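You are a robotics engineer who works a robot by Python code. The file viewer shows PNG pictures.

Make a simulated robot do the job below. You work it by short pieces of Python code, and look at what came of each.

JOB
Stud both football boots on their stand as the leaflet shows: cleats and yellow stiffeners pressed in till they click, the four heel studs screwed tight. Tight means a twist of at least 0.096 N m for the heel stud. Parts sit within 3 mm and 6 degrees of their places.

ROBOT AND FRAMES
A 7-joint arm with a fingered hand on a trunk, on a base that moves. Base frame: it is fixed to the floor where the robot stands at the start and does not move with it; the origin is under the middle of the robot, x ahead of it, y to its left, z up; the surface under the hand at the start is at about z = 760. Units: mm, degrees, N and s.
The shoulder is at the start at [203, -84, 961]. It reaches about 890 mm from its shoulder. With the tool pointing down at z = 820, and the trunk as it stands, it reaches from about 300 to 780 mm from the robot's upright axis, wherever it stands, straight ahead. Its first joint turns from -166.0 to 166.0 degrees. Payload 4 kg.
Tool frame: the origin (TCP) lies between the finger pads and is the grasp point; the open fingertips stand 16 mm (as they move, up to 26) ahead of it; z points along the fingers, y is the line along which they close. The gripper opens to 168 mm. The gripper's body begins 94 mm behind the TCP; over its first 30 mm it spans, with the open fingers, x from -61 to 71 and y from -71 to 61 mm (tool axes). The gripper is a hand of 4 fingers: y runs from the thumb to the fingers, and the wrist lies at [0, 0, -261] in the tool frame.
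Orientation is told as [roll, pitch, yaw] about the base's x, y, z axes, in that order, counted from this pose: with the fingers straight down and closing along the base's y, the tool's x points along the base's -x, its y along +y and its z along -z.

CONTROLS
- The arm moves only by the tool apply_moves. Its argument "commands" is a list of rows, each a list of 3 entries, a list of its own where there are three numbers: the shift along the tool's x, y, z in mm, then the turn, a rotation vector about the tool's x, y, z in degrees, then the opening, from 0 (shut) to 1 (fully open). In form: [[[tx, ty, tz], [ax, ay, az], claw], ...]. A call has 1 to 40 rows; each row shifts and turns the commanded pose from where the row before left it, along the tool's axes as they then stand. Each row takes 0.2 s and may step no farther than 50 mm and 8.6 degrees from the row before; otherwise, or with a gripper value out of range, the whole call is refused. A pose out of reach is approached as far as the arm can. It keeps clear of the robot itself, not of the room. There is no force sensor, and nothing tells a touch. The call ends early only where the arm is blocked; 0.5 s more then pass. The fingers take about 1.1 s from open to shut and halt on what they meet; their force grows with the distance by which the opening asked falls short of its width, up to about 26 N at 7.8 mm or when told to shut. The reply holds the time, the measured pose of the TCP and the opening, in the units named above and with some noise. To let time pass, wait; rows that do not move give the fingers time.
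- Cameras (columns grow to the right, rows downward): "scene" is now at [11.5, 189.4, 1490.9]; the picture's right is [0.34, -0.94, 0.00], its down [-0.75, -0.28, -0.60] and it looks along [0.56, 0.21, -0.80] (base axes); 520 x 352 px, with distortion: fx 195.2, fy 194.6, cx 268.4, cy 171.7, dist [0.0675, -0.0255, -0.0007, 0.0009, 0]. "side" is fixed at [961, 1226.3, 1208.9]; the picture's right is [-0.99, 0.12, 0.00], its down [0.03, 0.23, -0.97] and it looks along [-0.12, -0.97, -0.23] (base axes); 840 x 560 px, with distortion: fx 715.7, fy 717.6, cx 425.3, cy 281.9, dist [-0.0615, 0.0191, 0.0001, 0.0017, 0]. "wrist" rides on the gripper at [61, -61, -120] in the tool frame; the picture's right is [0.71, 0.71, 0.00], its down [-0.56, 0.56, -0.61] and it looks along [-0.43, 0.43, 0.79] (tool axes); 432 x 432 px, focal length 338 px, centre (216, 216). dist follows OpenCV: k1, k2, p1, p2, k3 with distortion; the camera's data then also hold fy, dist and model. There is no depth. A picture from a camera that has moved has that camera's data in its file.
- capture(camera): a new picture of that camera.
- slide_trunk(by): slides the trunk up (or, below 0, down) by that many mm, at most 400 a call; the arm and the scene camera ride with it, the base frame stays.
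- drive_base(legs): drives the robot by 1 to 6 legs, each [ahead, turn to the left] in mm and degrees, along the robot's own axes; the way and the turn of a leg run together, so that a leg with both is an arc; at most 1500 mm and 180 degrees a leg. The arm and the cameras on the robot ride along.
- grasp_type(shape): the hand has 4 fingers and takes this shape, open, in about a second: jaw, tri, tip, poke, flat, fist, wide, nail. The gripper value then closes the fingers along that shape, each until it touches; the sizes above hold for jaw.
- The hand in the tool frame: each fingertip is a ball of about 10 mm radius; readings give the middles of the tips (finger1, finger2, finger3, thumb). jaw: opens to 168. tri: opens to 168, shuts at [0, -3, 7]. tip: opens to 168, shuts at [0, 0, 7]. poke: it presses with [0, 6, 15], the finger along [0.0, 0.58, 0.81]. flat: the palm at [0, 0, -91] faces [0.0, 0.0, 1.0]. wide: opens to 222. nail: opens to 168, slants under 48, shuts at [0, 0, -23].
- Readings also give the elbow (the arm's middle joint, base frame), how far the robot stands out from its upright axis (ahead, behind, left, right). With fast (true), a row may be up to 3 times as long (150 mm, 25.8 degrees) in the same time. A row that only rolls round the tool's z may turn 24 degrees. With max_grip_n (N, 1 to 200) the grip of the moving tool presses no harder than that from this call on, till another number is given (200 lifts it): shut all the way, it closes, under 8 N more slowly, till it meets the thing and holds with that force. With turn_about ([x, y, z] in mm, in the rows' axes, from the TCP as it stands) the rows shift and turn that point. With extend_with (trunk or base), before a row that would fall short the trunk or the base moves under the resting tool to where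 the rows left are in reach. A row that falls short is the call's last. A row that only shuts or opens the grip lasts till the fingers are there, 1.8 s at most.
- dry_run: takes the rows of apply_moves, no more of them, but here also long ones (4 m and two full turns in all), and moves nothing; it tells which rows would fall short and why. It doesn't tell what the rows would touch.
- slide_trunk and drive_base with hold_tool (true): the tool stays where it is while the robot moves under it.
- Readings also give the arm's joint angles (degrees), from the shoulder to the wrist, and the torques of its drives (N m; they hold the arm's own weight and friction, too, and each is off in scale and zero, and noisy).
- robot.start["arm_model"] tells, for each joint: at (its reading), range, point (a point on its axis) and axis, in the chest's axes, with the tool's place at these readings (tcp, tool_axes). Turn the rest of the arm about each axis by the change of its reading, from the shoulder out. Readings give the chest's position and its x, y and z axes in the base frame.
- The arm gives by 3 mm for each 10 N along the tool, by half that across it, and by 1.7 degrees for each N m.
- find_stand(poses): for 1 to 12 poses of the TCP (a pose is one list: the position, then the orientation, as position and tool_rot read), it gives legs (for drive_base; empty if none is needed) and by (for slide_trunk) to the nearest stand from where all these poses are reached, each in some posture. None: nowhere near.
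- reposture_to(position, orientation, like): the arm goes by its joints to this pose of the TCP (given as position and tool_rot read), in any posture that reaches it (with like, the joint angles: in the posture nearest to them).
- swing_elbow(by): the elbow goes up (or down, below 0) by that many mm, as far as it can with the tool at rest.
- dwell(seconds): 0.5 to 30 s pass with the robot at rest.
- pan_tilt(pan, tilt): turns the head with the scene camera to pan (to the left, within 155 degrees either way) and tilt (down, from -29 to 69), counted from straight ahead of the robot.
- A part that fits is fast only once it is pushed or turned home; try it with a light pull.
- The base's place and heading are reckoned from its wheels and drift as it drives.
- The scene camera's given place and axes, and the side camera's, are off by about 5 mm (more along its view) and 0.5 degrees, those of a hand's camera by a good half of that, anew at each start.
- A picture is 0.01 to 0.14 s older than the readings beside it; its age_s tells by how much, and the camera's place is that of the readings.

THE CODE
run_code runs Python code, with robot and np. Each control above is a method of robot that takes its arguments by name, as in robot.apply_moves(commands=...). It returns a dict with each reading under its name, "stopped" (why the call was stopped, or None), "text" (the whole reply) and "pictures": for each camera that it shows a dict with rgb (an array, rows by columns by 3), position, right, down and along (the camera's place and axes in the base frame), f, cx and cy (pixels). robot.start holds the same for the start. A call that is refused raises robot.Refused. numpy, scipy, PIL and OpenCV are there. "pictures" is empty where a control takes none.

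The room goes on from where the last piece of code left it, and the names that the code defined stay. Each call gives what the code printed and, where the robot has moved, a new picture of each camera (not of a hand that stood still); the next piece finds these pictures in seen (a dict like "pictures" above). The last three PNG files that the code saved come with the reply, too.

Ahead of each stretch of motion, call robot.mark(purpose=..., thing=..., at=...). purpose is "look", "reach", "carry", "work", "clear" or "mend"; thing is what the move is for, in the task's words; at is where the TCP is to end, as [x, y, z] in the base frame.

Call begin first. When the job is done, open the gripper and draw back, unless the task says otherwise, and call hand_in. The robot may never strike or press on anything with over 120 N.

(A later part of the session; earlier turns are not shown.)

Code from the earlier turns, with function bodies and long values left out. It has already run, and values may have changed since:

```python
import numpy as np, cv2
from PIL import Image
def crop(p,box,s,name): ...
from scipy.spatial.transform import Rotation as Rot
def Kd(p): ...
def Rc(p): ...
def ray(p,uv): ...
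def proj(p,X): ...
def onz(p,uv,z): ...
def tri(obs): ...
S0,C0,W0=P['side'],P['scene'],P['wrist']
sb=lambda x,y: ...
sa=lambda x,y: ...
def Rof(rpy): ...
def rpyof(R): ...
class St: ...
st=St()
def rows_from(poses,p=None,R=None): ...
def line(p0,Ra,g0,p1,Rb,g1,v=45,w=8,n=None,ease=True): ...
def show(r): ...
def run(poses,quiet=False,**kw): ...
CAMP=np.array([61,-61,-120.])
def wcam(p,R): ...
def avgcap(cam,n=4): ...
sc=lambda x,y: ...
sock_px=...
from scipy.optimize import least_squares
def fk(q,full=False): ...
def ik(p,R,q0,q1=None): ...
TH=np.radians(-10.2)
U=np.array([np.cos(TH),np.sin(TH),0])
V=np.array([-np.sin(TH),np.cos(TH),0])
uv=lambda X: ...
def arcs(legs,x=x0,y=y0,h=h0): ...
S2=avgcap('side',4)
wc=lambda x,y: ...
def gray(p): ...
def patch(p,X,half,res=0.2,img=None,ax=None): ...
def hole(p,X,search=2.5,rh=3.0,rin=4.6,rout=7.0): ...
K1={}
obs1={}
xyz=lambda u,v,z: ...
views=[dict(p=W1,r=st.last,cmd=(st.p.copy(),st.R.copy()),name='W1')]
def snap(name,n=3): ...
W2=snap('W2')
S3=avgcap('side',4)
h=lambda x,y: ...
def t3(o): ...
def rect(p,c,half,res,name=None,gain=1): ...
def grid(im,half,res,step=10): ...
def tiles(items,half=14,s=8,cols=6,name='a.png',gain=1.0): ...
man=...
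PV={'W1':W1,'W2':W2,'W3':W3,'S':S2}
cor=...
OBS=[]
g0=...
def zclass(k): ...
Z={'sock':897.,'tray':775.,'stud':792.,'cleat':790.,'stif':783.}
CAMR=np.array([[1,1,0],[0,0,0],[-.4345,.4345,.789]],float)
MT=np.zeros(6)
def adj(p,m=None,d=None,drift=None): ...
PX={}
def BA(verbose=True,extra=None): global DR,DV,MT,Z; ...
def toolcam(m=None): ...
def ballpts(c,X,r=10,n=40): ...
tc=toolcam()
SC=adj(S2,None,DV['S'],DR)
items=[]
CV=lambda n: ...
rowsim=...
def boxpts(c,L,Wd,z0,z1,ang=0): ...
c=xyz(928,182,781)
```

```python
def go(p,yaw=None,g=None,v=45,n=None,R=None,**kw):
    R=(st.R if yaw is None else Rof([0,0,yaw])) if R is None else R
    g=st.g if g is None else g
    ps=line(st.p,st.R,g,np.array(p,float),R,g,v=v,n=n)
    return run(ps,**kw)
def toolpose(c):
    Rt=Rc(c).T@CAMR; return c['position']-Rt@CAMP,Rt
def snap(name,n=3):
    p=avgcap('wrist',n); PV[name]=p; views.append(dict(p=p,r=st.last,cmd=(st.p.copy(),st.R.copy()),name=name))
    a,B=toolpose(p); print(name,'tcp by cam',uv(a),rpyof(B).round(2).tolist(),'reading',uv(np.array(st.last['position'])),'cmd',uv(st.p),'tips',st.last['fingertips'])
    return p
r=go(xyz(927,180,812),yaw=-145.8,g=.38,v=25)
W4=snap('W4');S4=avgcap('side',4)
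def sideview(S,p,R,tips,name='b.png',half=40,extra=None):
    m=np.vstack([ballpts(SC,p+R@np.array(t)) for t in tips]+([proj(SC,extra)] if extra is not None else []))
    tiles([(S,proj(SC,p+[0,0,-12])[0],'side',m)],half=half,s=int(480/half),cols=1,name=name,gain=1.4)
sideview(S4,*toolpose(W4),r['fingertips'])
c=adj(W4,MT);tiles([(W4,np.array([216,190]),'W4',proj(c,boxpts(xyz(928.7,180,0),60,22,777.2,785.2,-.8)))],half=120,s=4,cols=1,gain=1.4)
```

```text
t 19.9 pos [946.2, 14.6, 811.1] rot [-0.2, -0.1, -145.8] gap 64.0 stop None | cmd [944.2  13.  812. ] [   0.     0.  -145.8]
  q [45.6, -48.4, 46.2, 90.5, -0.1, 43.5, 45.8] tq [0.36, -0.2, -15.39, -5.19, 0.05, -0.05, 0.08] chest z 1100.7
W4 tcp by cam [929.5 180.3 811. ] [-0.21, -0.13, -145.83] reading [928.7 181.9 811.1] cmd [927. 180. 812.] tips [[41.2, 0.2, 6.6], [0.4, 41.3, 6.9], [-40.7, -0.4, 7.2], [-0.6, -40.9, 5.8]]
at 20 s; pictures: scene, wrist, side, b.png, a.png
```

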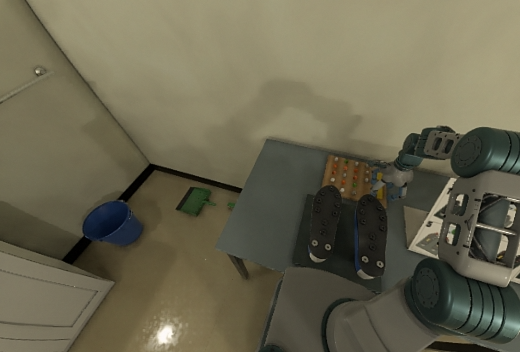

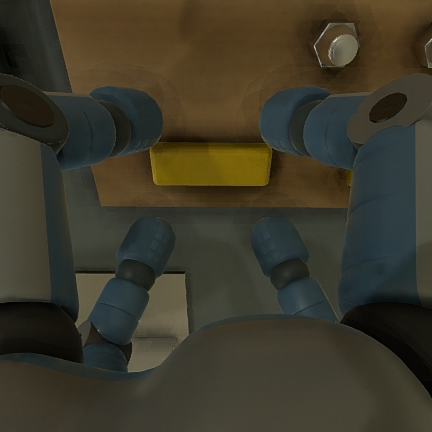

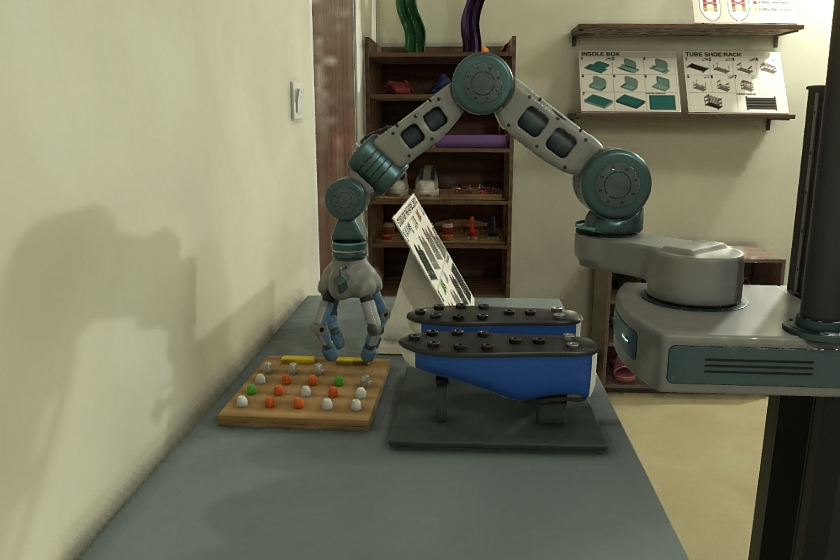

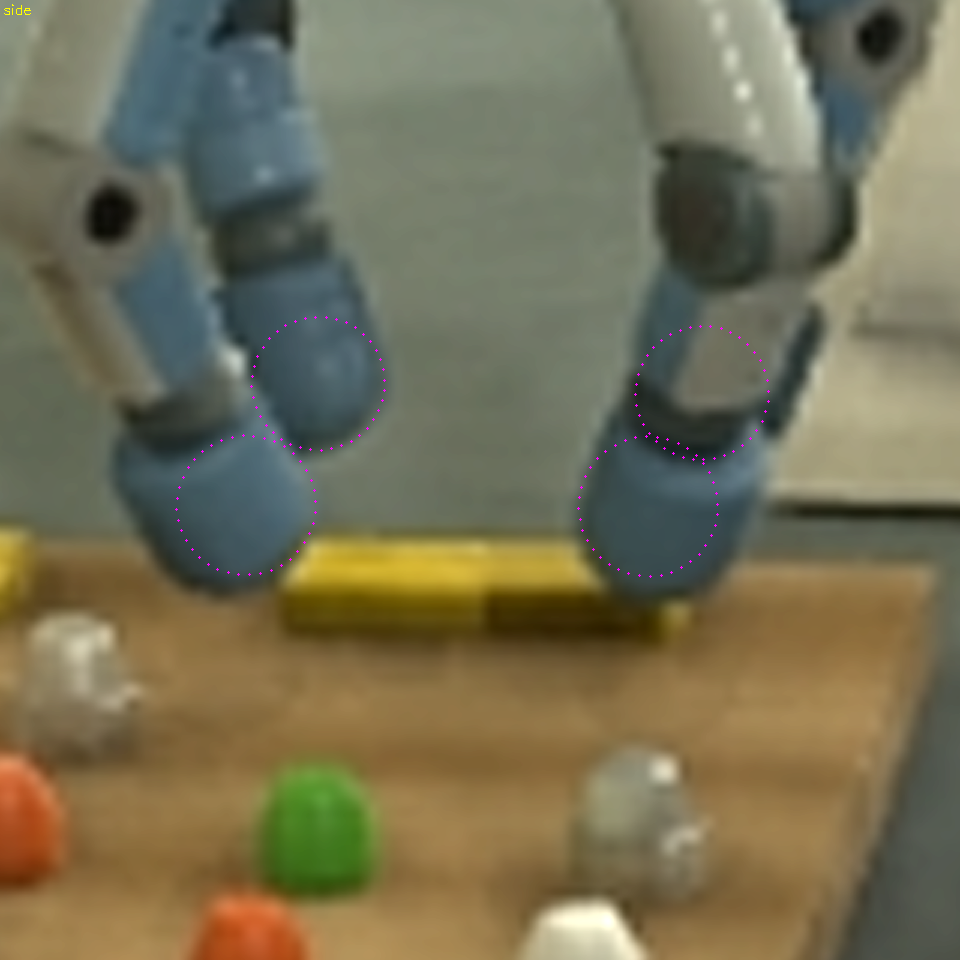

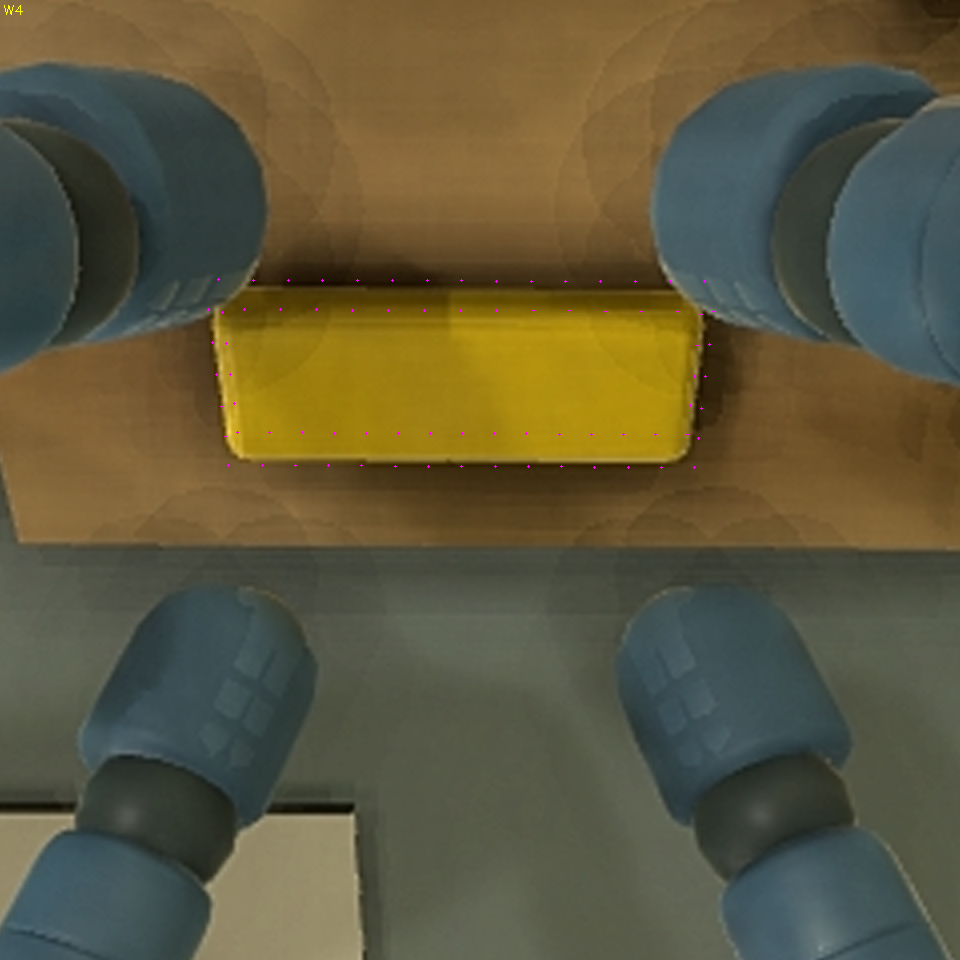

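```python
r=go(xyz(926.3,179.6,796),v=10); print(r['fingertips'])
W5=snap('W5');S5=avgcap('side',3)
robot.mark(purpose='reach',thing='yellow stiffener',at=st.p.tolist())
r=go(st.p,g=0,max_grip_n=15); 
W6=snap('W6');S6=avgcap('side',3)
sideview(S6,*toolpose(W6),r['fingertips'])
tiles([(w,np.array([216,190]),'W',proj(adj(w,MT),boxpts(xyz(928.7,180,0),60,22,777.2,785.2,-.8))) for w in (W5,W6)],half=100,s=4,cols=2,gain=1.4)
```

```text
t 20.6 pos [945.4, 14.1, 795.5] rot [-0.1, 0.1, -145.8] gap 63.9 stop None | cmd [943.5  12.7 796. ] [   0.     0.  -145.8]
  q [45.4, -48.2, 48.2, 90.7, -0.1, 41.2, 45.8] tq [0.23, -0.34, -13.73, -4.48, -0.14, -0.04, 0.07] chest z 1100.8
[[41.2, 0.2, 6.6], [0.4, 41.3, 6.9], [-40.7, -0.4, 7.2], [-0.6, -40.9, 5.8]]
W5 tcp by cam [927.8 181.3 795.4] [-0.11, -0.04, -145.73] reading [928.  181.3 795.5] cmd [926.3 179.6 796. ] tips [[41.2, 0.2, 6.6], [0.4, 41.3, 6.9], [-40.7, -0.4, 7.2], [-0.6, -40.9, 5.8]]
t 22.6 pos [944.5, 15.3, 795.7] rot [-0.4, 0.0, -145.8] gap 31.9 stop None | cmd [943.5  12.7 796. ] [   0.     0.  -145.8]
  q [45.4, -48.1, 48.3, 90.6, -0.3, 41.5, 45.9] tq [0.34, 0.63, -14.22, -5.26, 0.29, -0.19, -0.02] chest z 1100.7
W6 tcp by cam [927.6 182.4 795.2] [-0.47, -0.07, -145.79] reading [926.9 182.3 795.7] cmd [926.3 179.6 796. ] tips [[24.3, -0.8, 6.3], [0.2, 27.2, 5.8], [-29.4, -0.7, 6.5], [-0.1, -22.8, 6.8]]
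at 23 s; pictures: scene, wrist, side, b.png, a.png
```

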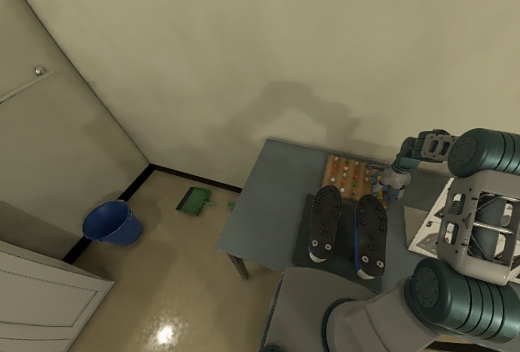

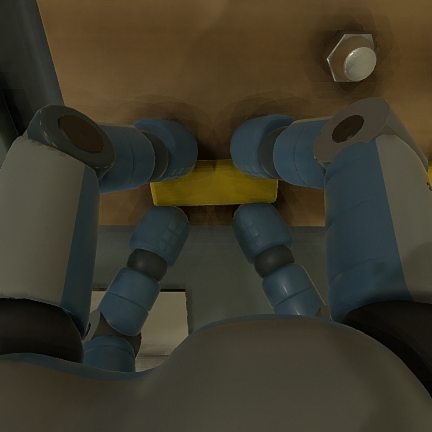

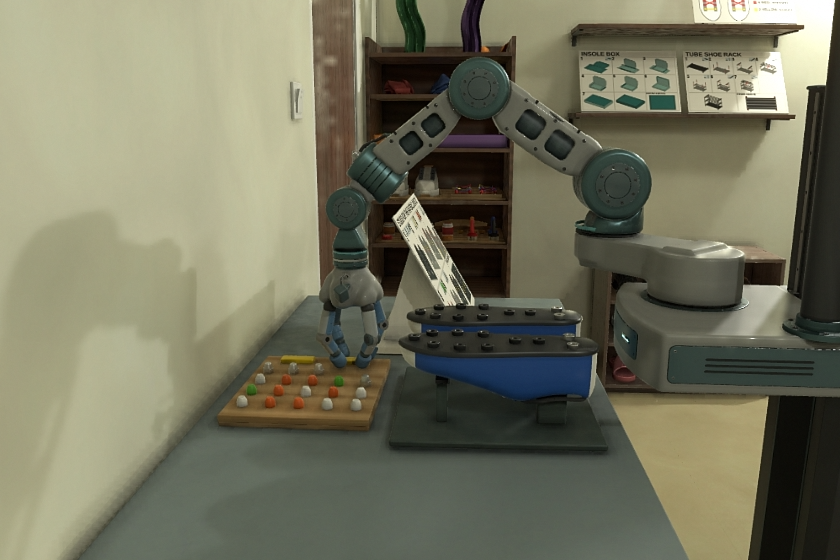

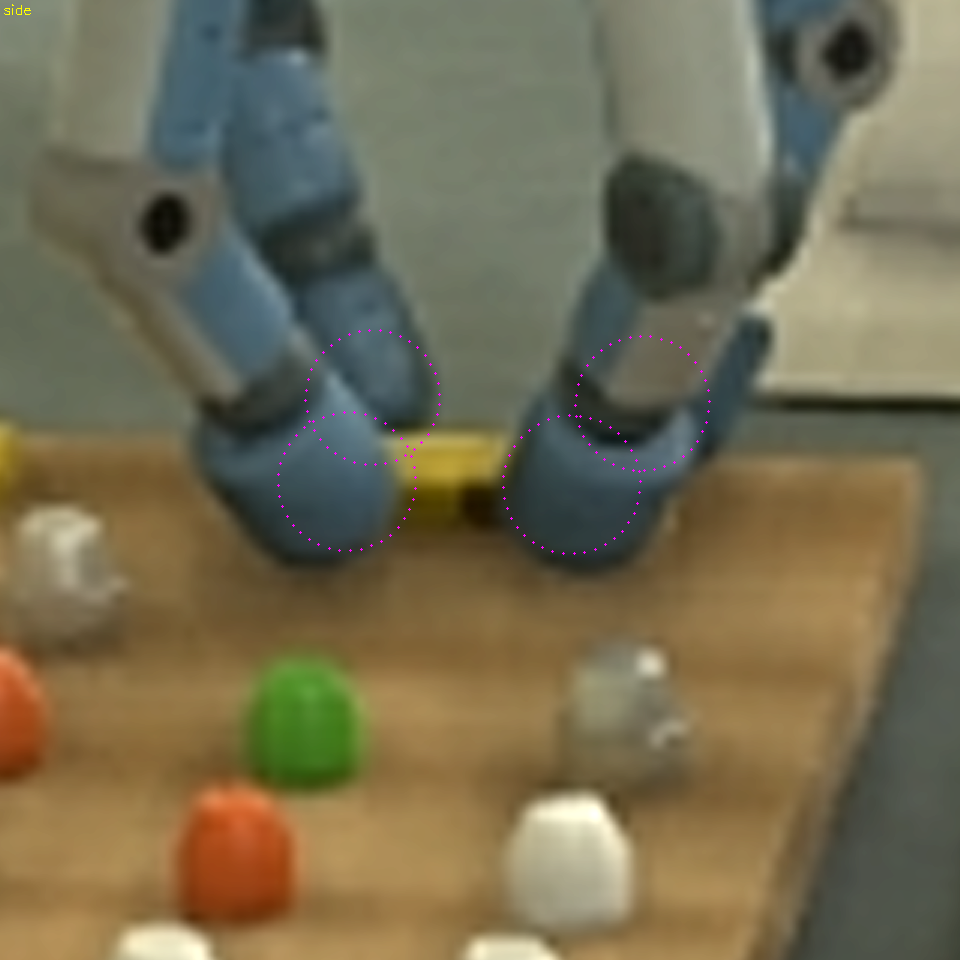

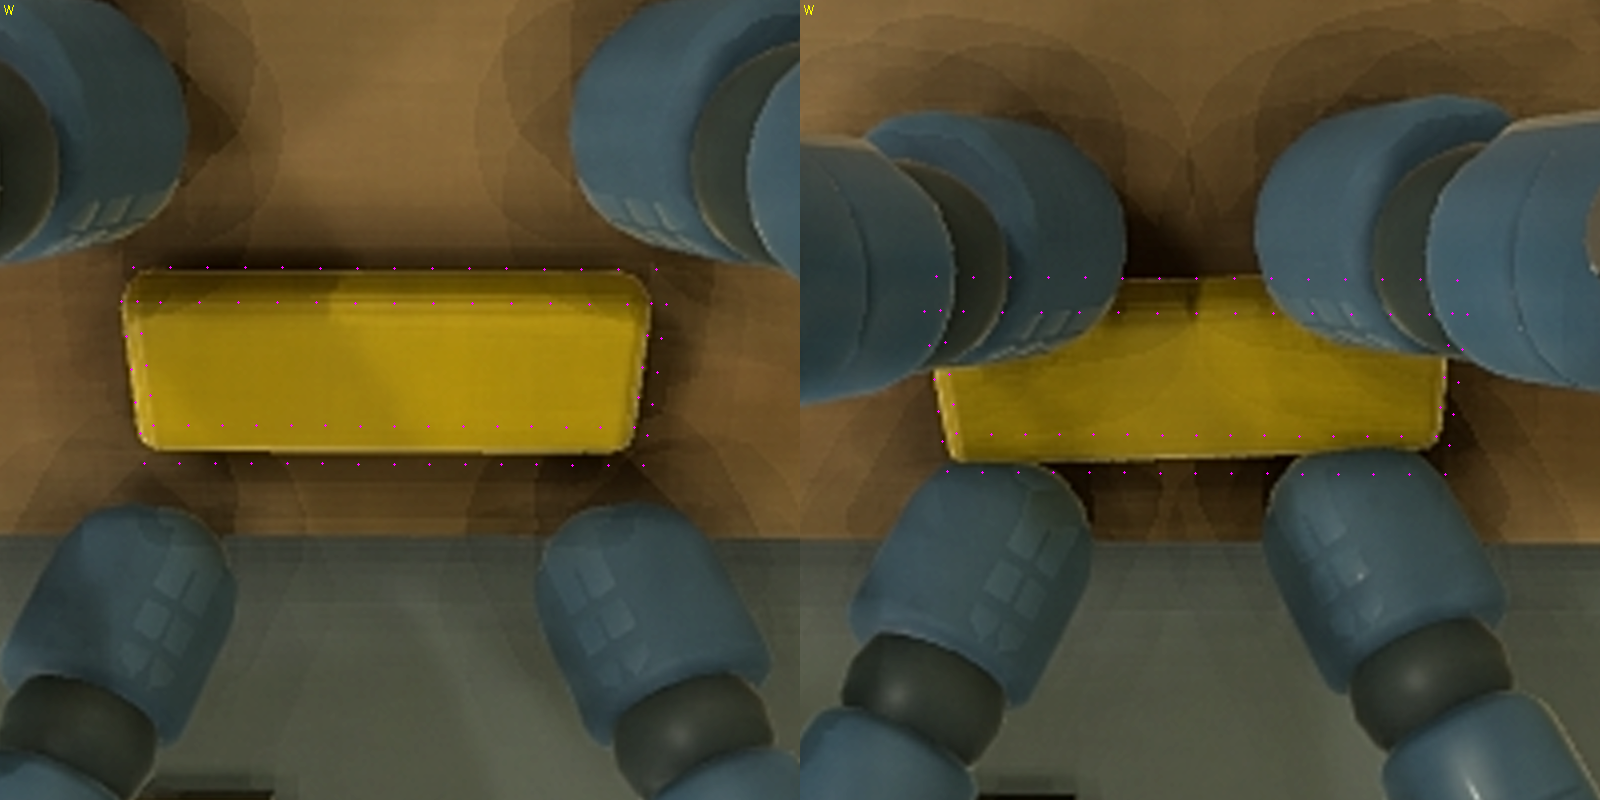

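```python
robot.mark(purpose='carry',thing='yellow stiffener',at=xyz(642.7,251.6,916).tolist())
p0=st.p.copy()
r=run([(p0+[0,0,dz],st.R,0) for dz in (4,10,18,32,55,75)])
W7=snap('W7');S7=avgcap('side',4)
sideview(S7,*toolpose(W7),r['fingertips'])
crop(W7,(0,0,432,432),2.5,'a.png')
```

```text
t 24.3 pos [943.0, 12.0, 869.3] rot [-0.2, 0.1, -145.7] gap 30.3 stop None | cmd [943.5  12.7 871. ] [   0.     0.  -145.8]
  q [46.4, -49.0, 38.0, 90.9, -0.2, 51.2, 45.7] tq [-0.32, 0.64, -14.3, -6.23, -0.05, 0.1, 0.04] chest z 1098.4
W7 tcp by cam [927.4 177.8 870.5] [-0.1, -0.07, -145.76] reading [926.  178.8 869.3] cmd [926.3 179.6 871. ] tips [[19.0, 0.2, 3.9], [0.2, 22.0, 5.4], [-22.8, 0.1, 4.0], [0.2, -18.3, 4.5]]
at 24 s; pictures: scene, wrist, side, b.png, a.png
```

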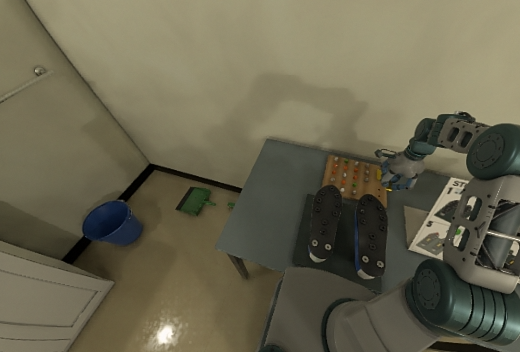

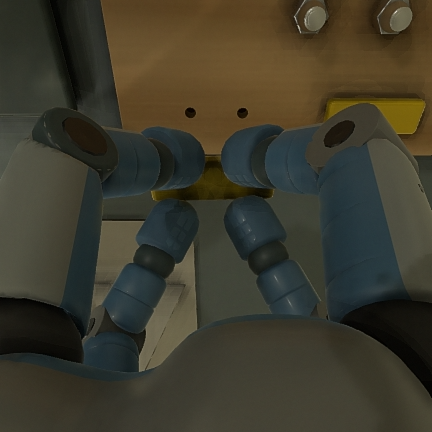

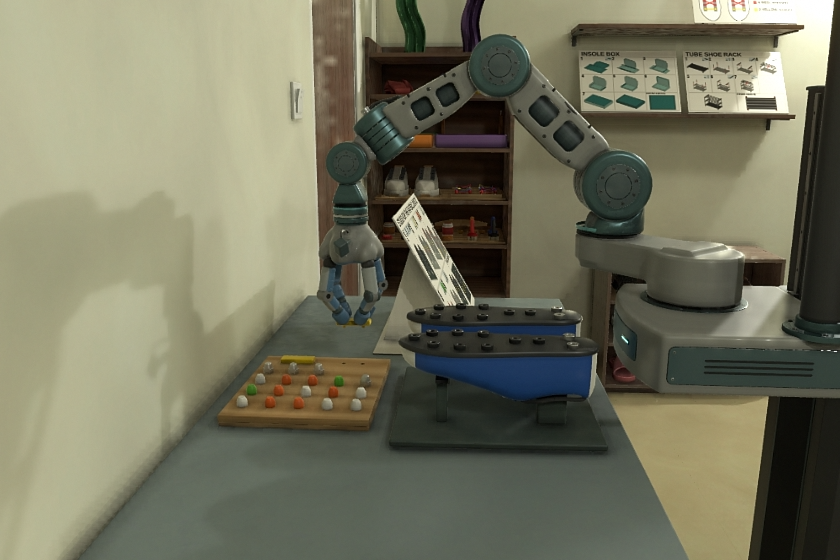

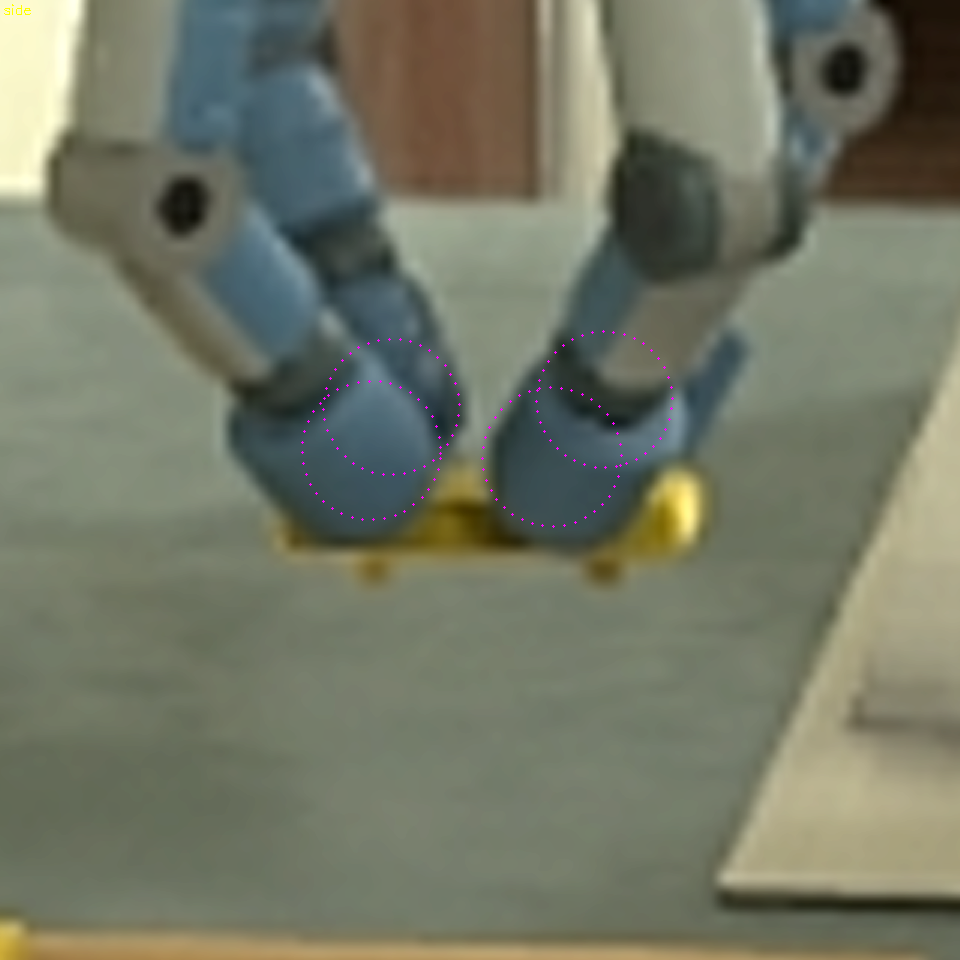

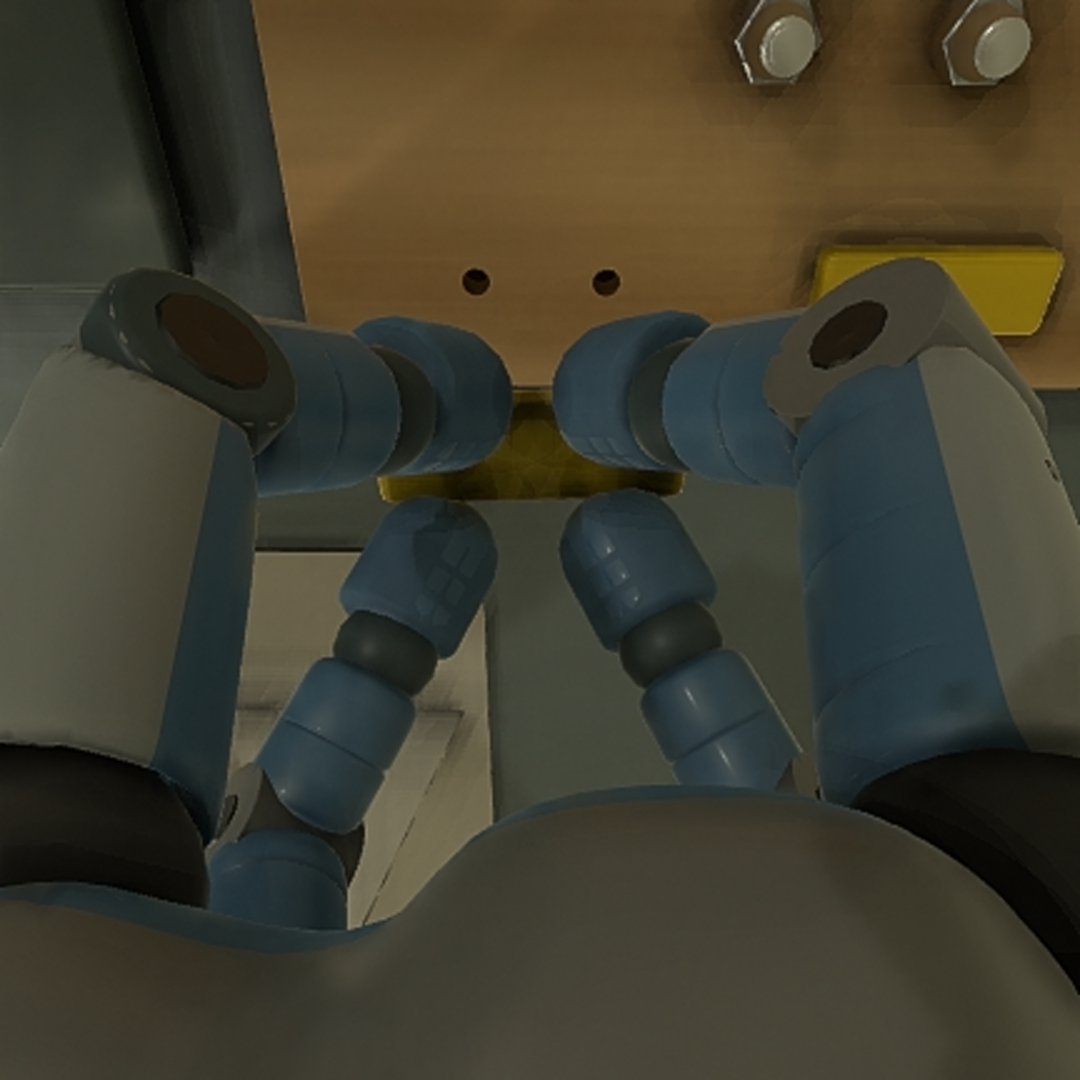

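```python
r=go(xyz(900,190,940),v=35)
W8=snap('W8');S8=avgcap('side',4)
sideview(S8,*toolpose(W8),r['fingertips'])
tiles([(w,np.array([216,190]),'W',[]) for w in (W7,W8)],half=80,s=5,cols=2,gain=2)
```

```text
t 25.6 pos [918.1, 27.2, 940.9] rot [-0.1, 0.1, -145.7] gap 30.3 stop None | cmd [919.4  27.6 940. ] [   0.     0.  -145.8]
  q [47.0, -51.4, 25.6, 95.6, -0.2, 58.9, 47.4] tq [-0.26, 0.65, -12.59, -6.61, -0.13, 0.11, 0.04] chest z 1098.4
W8 tcp by cam [898.8 189.2 941. ] [-0.22, -0.05, -145.71] reading [898.8 189.4 940.9] cmd [900. 190. 940.] tips [[19.0, 0.2, 3.9], [0.2, 22.0, 5.4], [-22.8, 0.1, 4.0], [0.2, -18.3, 4.5]]
at 26 s; pictures: scene, wrist, side, b.png, a.png
```

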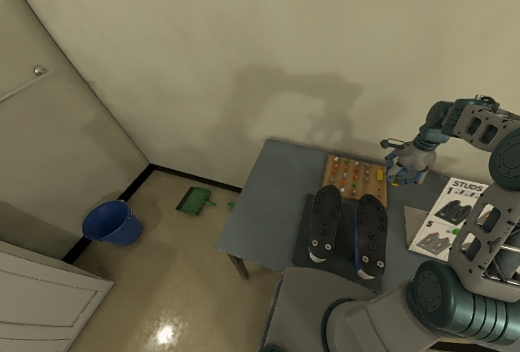

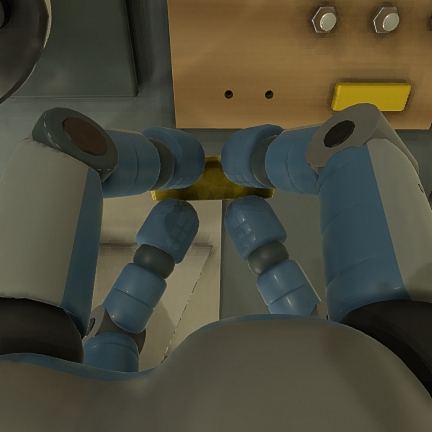

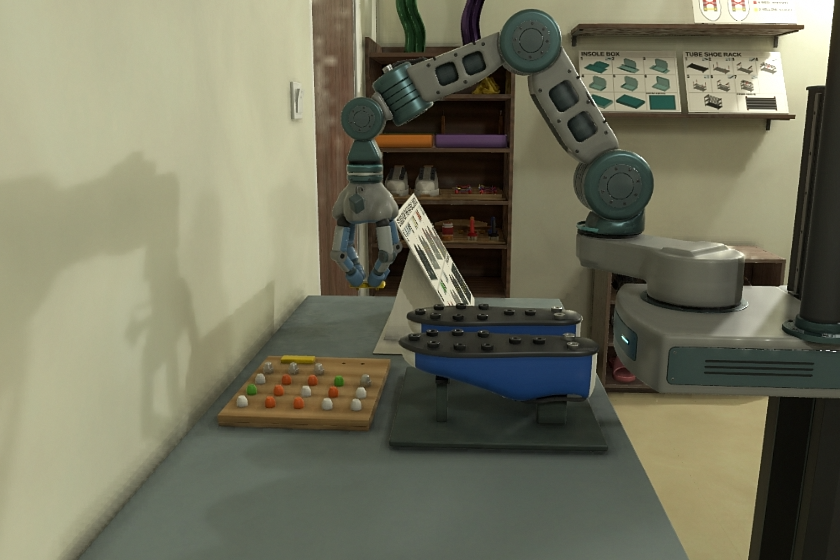

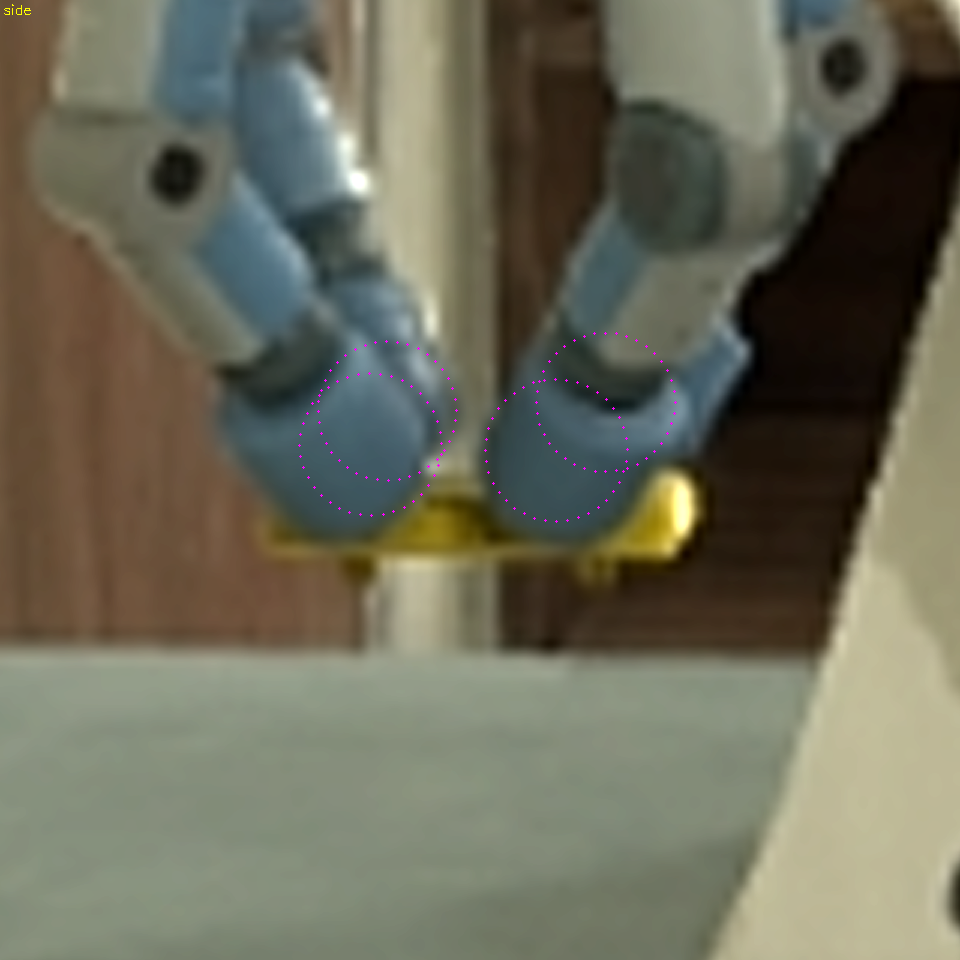

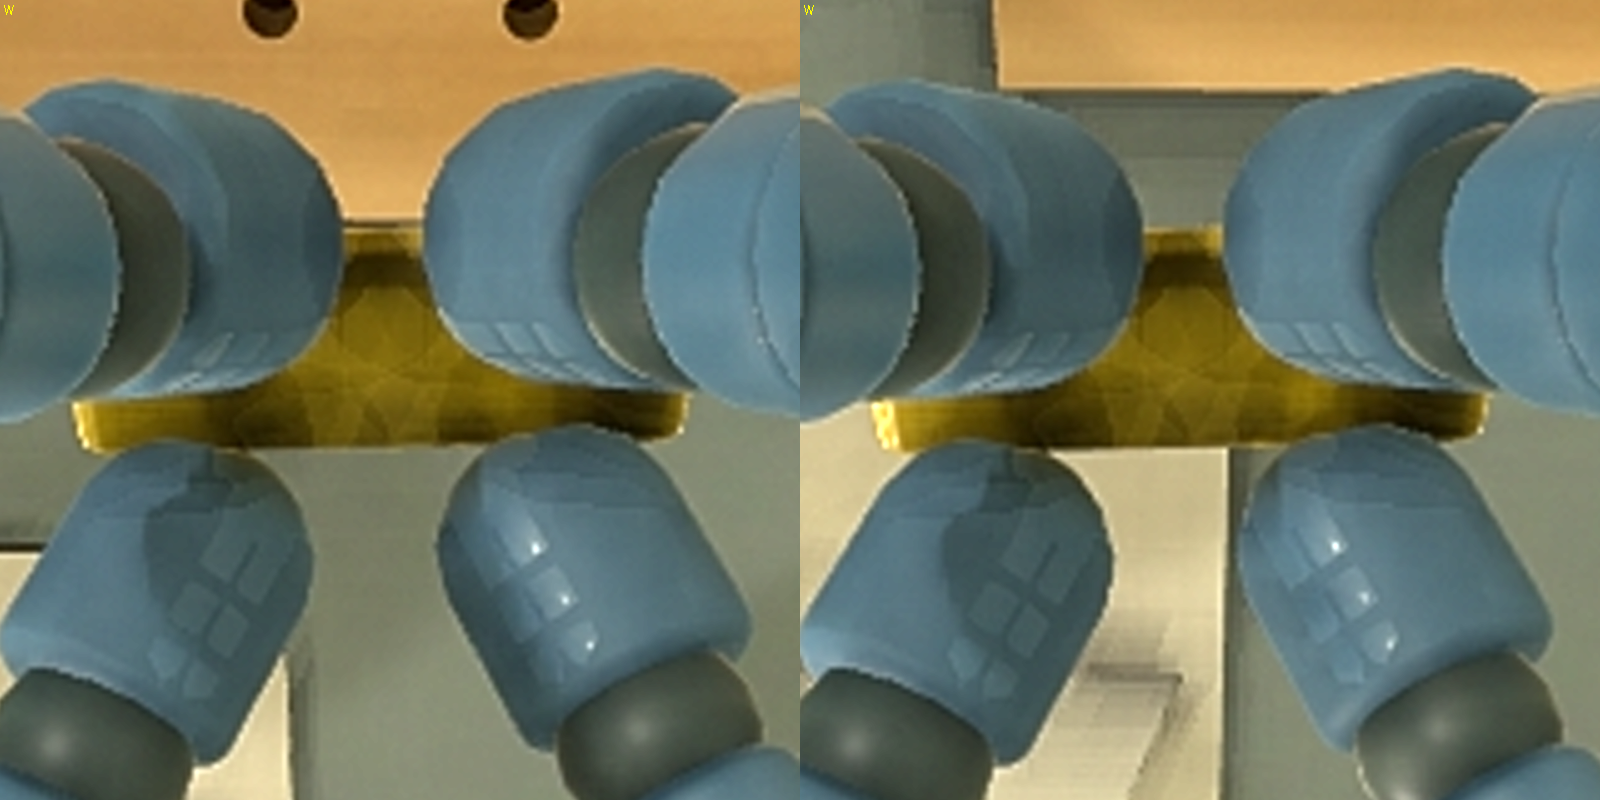

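```python
from scipy.spatial import ConvexHull
def samp(img,pts): 
    pts=np.asarray(pts,np.float32); sh=pts.shape[:-1]
    o=cv2.remap(img,pts[...,0].reshape(1,-1),pts[...,1].reshape(1,-1),cv2.INTER_CUBIC,borderMode=cv2.BORDER_REPLICATE)
    return o.reshape(sh+o.shape[2:])
def studtop(p,X,r=4.6):
    # bright disc on darker ground
    q=dict(p);q['rgb']=255-np.minimum(p['rgb'][...,2:3].astype(int)*2,255).repeat(3,2)
    return hole(q,X,search=3,rh=r,rout=r+1.8)
for n in ('W3','W4','W5','W6','W7','W8'):
    c=adj(PV[n],MT)
    for k in ('H4t','H3t'):
        X=np.r_[PX[k],Z['stud']];q=proj(c,X)[0]
        if 14<q[0]<418 and 12<q[1]<418 and n!='W3':
            px,s=studtop(c,X);print(n,k,px,round(s,2),px-q)
            if s>.8: OBS.append((n,k,px,.3))
for n in ('W7','W8'):
    c=adj(PV[n],MT)
    for k,u in (('cY2a',911.4),('cY2b',945.4)):
        px,s=hole(c,xyz(u,180.3,Z['tray']),rh=3.3);print(n,k,uv(onz(c,px,Z['tray'])),round(s,2));OBS.append((n,k,px,.2))
tiles([(W8,proj(adj(W8,MT),np.r_[PX['cNR'],Z['tray']])[0],'W8 cNR'),(W4,proj(adj(W4,MT),np.r_[PX['cNR'],Z['tray']])[0],'W4 cNR')]+[(PV[o[0]],o[2],o[0]+o[1]) for o in OBS[-10:]],half=16,s=7,gain=1.5)
```

```text
W4 H4t [341.6  48. ] 0.66 [-3.1 -1.4]
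W5 H4t [358.1  58.5] 0.71 [-4.8 -4.8]
W6 H4t [359.1  61.5] 0.74 [-3.5 -5.2]
W7 H4t [313.1  17.4] 0.67 [-1.6  0.3]
W7 H3t [399.9  17.7] 0.66 [-1.1 -0.2]
W8 H4t [326.   20.9] 0.66 [-4.2  0.3]
W8 H3t [389.3  21.2] 0.64 [-4.2 -0. ]
W7 cY2a [912.1 179.8 777.2] 0.97
W7 cY2b [945.9 179.3 777.2] 0.97
W8 cY2a [910.3 179.8 777.2] 0.97
W8 cY2b [944.  179.3 777.2] 0.97
at 26 s; pictures: a.png
```

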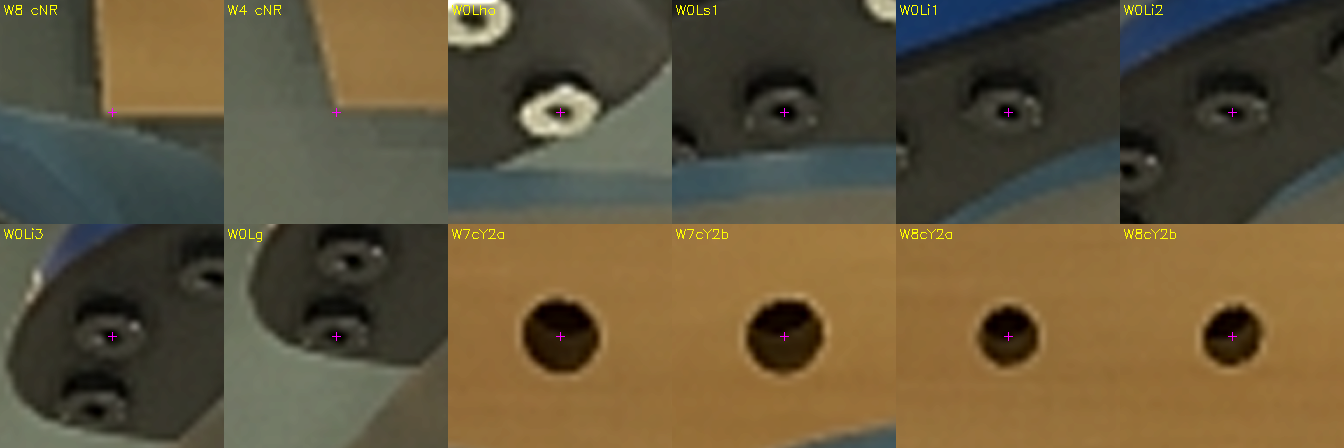

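```python
OBS.append(('W8','cNR',proj(adj(W8,MT),np.r_[PX['cNR'],Z['tray']])[0]+np.array([-8,4])/7,.4))
OBS.append(('W4','cNR',proj(adj(W4,MT),np.r_[PX['cNR'],Z['tray']])[0]+np.array([-1,-3])/7,.4))
def sph(n=400):
    i=np.arange(n)+.5;ph=np.arccos(1-2*i/n);t=np.pi*(1+5**.5)*i
    return np.c_[np.cos(t)*np.sin(ph),np.sin(t)*np.sin(ph),np.cos(ph)]
SPH=sph(300)
def rbox(L,Wd,H,rr):  # origin: middle of the underside
    c=np.array([[x*(L/2-rr),y*(Wd/2-rr),H/2+z*(H/2-rr)] for x in(-1,1) for y in(-1,1) for z in(-1,1)])
    return (c[:,None]+rr*SPH[None]).reshape(-1,3)
def hullof(c,X):
    q=proj(c,X);hh=ConvexHull(q);return q[hh.vertices],hh.equations
def hull_samples(c,X,step=1.5):
    v,_=hullof(c,X);v=np.vstack([v,v[:1]]);d=np.r_[0,np.cumsum(np.linalg.norm(np.diff(v,axis=0),axis=1))]
    f=lambda s:np.c_[np.interp(s%d[-1],d,v[:,0]),np.interp(s%d[-1],d,v[:,1])]
    s=np.arange(0,d[-1],step);t=f(s+.7)-f(s-.7);t/=np.linalg.norm(t,axis=1)[:,None]
    return f(s),np.c_[t[:,1],-t[:,0]]
def edges(c,X,inside,rng=4,step=1.5,outside=None):
    P_,N=hull_samples(c,X,step);s=np.arange(-rng-3,rng+3.01,.25)
    img=cv2.GaussianBlur(c['rgb'].astype(np.float32),(0,0),.6)
    pr=samp(img,P_[:,None]+s[None,:,None]*N[:,None]);out=[]
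    for i in range(len(P_)):
        m=inside(pr[i]);k=[j for j in range(12,len(s)-12) if m[j] and not m[j+1] and m[j-8:j].mean()>.85 and m[j+1:j+9].mean()<.15]
        if not k: continue
        j=min(k,key=lambda j:abs(s[j]));a,b=pr[i,j-7:j-4].mean(0),pr[i,j+6:j+9].mean(0)
        if outside is not None and not outside(b): continue
        t=(pr[i,j-5:j+7]-a)@(b-a)/((b-a)@(b-a));w=np.where((t[:-1]<.5)&(t[1:]>=.5))[0]
        if len(w)==0: continue
        w=w[0];ss=s[j-5+w]+.25*(.5-t[w])/(t[w+1]-t[w]);out.append(P_[i]+ss*N[i])
    return np.array(out).reshape(-1,2)
def sdist(c,X,E):
    _,eq=hullof(c,X);return (E@eq[:,:2].T+eq[:,2]).max(1)
isY=lambda a:(a[...,2]<.33*a[...,1]+2)&(a[...,1]>.68*a[...,0])&(a[...,1]>18)
notblue=lambda b:not(b[2]>b[0]*1.15)
def place(M,c,ang):
    return M@Rot.from_euler('z',ang+np.degrees(TH),degrees=True).as_matrix().T+c
BA()
cams={n:adj(PV[n],MT,DV.get(n)) for n in ('W1','W2','W3','W4','W5')}
x=np.array([60,21,8,1.5,928.1,179.6,-.8,0,0])
def mdl(x,n): return place(rbox(*x[:4]),xyz(x[4]+(x[7] if n=='W5' else 0),x[5]+(x[8] if n=='W5' else 0),Z['tray']),x[6])
for it in range(2):
    E={n:edges(c,mdl(x,n),isY,outside=notblue) for n,c in cams.items()}
    s=least_squares(lambda x:np.concatenate([sdist(c,mdl(x,n),E[n]) for n,c in cams.items()]+[[(x[2]-8)*5]]),x,loss='soft_l1',f_scale=.4,diff_step=1e-4,x_scale=1);x=s.x
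print(x.round(2).tolist(),np.std(s.fun),{n:len(e) for n,e in E.items()})
YD=x[:4].copy()
tiles([(cams[n],proj(cams[n],xyz(928,180,781))[0],n,E[n]) for n in ('W2','W3','W4','W5')],half=75,s=4,cols=2,gain=1.5)
```

```text
code17:55: RuntimeWarning: invalid value encountered in sqrt
  sd=np.sqrt(np.diag(np.linalg.pinv(s.jac.T@s.jac)))
S n 33 rms 0.24 max 0.78 d [-0.23, 2.65, -2.53, -0.07, -0.04, 0.04]
W0 n 16 rms 0.10 max 0.26 d [0.0, -0.03, 0.02, 0.0, -0.01, -0.01]
W1 n 28 rms 0.07 max 0.24 d [-0.08, 0.09, -0.09, -0.0, 0.02, 0.08]
W2 n 8 rms 0.10 max 0.21 d [0.23, -0.18, 0.09, -0.03, -0.03, -0.06]
W3 n 2 rms 0.06 max 0.11 d [-0.22, -0.0, -0.0, -0.0, 0.02, -0.0]
W4 n 1 rms 0.04 max 0.05 d [0.06, -0.17, 0.08, -0.02, -0.0, 0.01]
W7 n 2 rms 0.02 max 0.03 d [-0.5, 0.26, -0.08, 0.04, 0.06, -0.02]
W8 n 3 rms 0.06 max 0.13 d [0.52, 0.02, 0.0, 0.0, -0.09, 0.01]
mount [-0.41, 2.4, -0.64, -0.18, -0.05, -0.03] +- [1.22, 1.23, 2.75, 0.11, 0.11, 0.21] drift [0.16, -1.53, -0.22]
{'sock': 897.2, 'tray': 776.9, 'stud': 793.9, 'cleat': 790.7, 'stif': 837.3} [2.9 3.1 3.1 3.  nan]
[55.22, 16.52, 8.08, -0.91, 928.99, 179.55, -0.46, -0.73, 1.09] 1.2034059124721055 {'W1': 56, 'W2': 73, 'W3': 101, 'W4': 167, 'W5': 173}
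at 26 s; pictures: a.png
```

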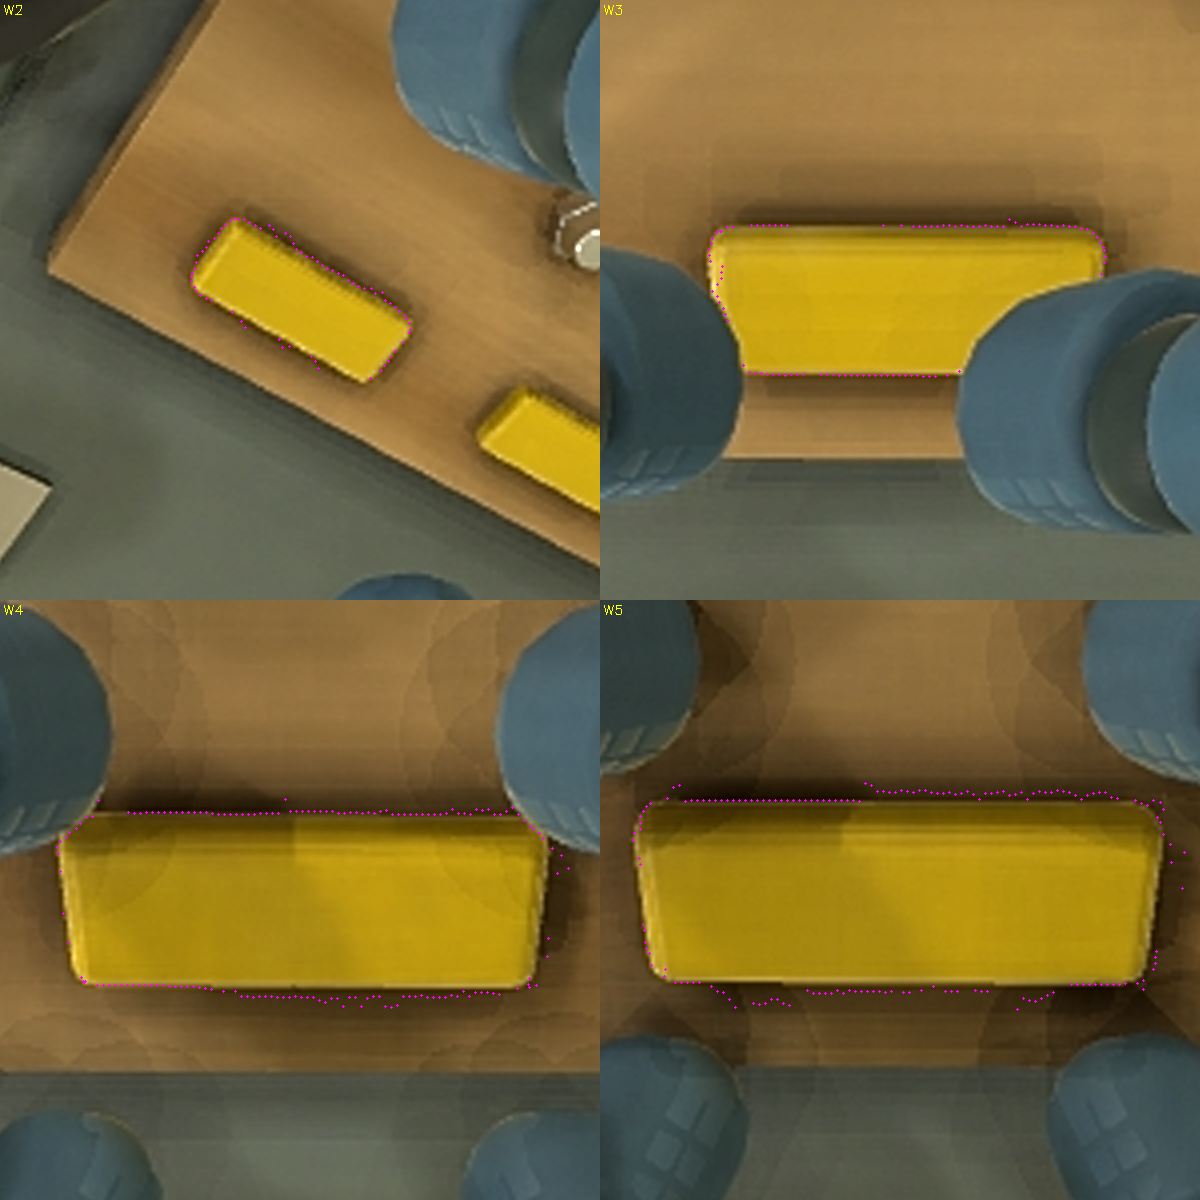

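```python
Z.pop('stif',None)
def gedges(c,X,rng=3,step=1.5,sign=0,thr=3,ok=None,smooth=1):
    P_,N=hull_samples(c,X,step);s=np.arange(-rng-3,rng+3.01,.25)
    img=cv2.GaussianBlur(c['rgb'].astype(np.float32),(0,0),.6);Tn=np.c_[-N[:,1],N[:,0]]
    pr=np.mean([samp(img,P_[:,None]+o*Tn[:,None]+s[None,:,None]*N[:,None]) for o in np.linspace(-smooth,smooth,3)],0);out=[]
    for i in range(len(P_)):
        d=(pr[i,2:]-pr[i,:-2])*2
        g=np.linalg.norm(d,axis=1)/1.7 if sign==0 else sign*d.mean(1)
        g=np.r_[0,g,0];j=12+np.argmax(g[12:-12])
        if j in(12,len(s)-13) or g[j]<thr: continue
        if ok is not None and not ok(pr[i,j-10:j-5].mean(0),pr[i,j+6:j+11].mean(0),P_[i]): continue
        dj=.5*(g[j-1]-g[j+1])/(g[j-1]-2*g[j]+g[j+1]-1e-9)
        out.append(P_[i]+(s[j]+.25*dj)*N[i])
    return np.array(out).reshape(-1,2)
okY=lambda a,b,P_: a[2]<.5*a[1]+2 and a[1]>.68*a[0] and notblue(b)
x=np.array([60,21,8,1.5,928.1,179.6,-.8,0,0])
for it in range(2):
    E={n:gedges(c,mdl(x,n),sign=-1,ok=okY) for n,c in cams.items()}
    s=least_squares(lambda x:np.concatenate([sdist(c,mdl(x,n),E[n]) for n,c in cams.items()]+[[(x[2]-8)*5]]),x,loss='soft_l1',f_scale=.4,diff_step=1e-4,bounds=([50,15,6,.3,900,170,-5,-3,-3],[70,25,10,3.9,950,190,5,3,3]));x=s.x
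print(x.round(2).tolist(),np.std(s.fun),{n:len(e) for n,e in E.items()})
YD=x[:4].copy()
tiles([(cams[n],proj(cams[n],xyz(928,180,781))[0],n,E[n]) for n in ('W2','W3','W4','W5')],half=75,s=4,cols=2,gain=1.5)
```

```text
[59.73, 22.33, 9.06, 3.37, 928.52, 179.88, -0.91, -0.72, 1.18] 0.5391943989468166 {'W1': 56, 'W2': 94, 'W3': 126, 'W4': 205, 'W5': 224}
at 26 s; pictures: a.png
```

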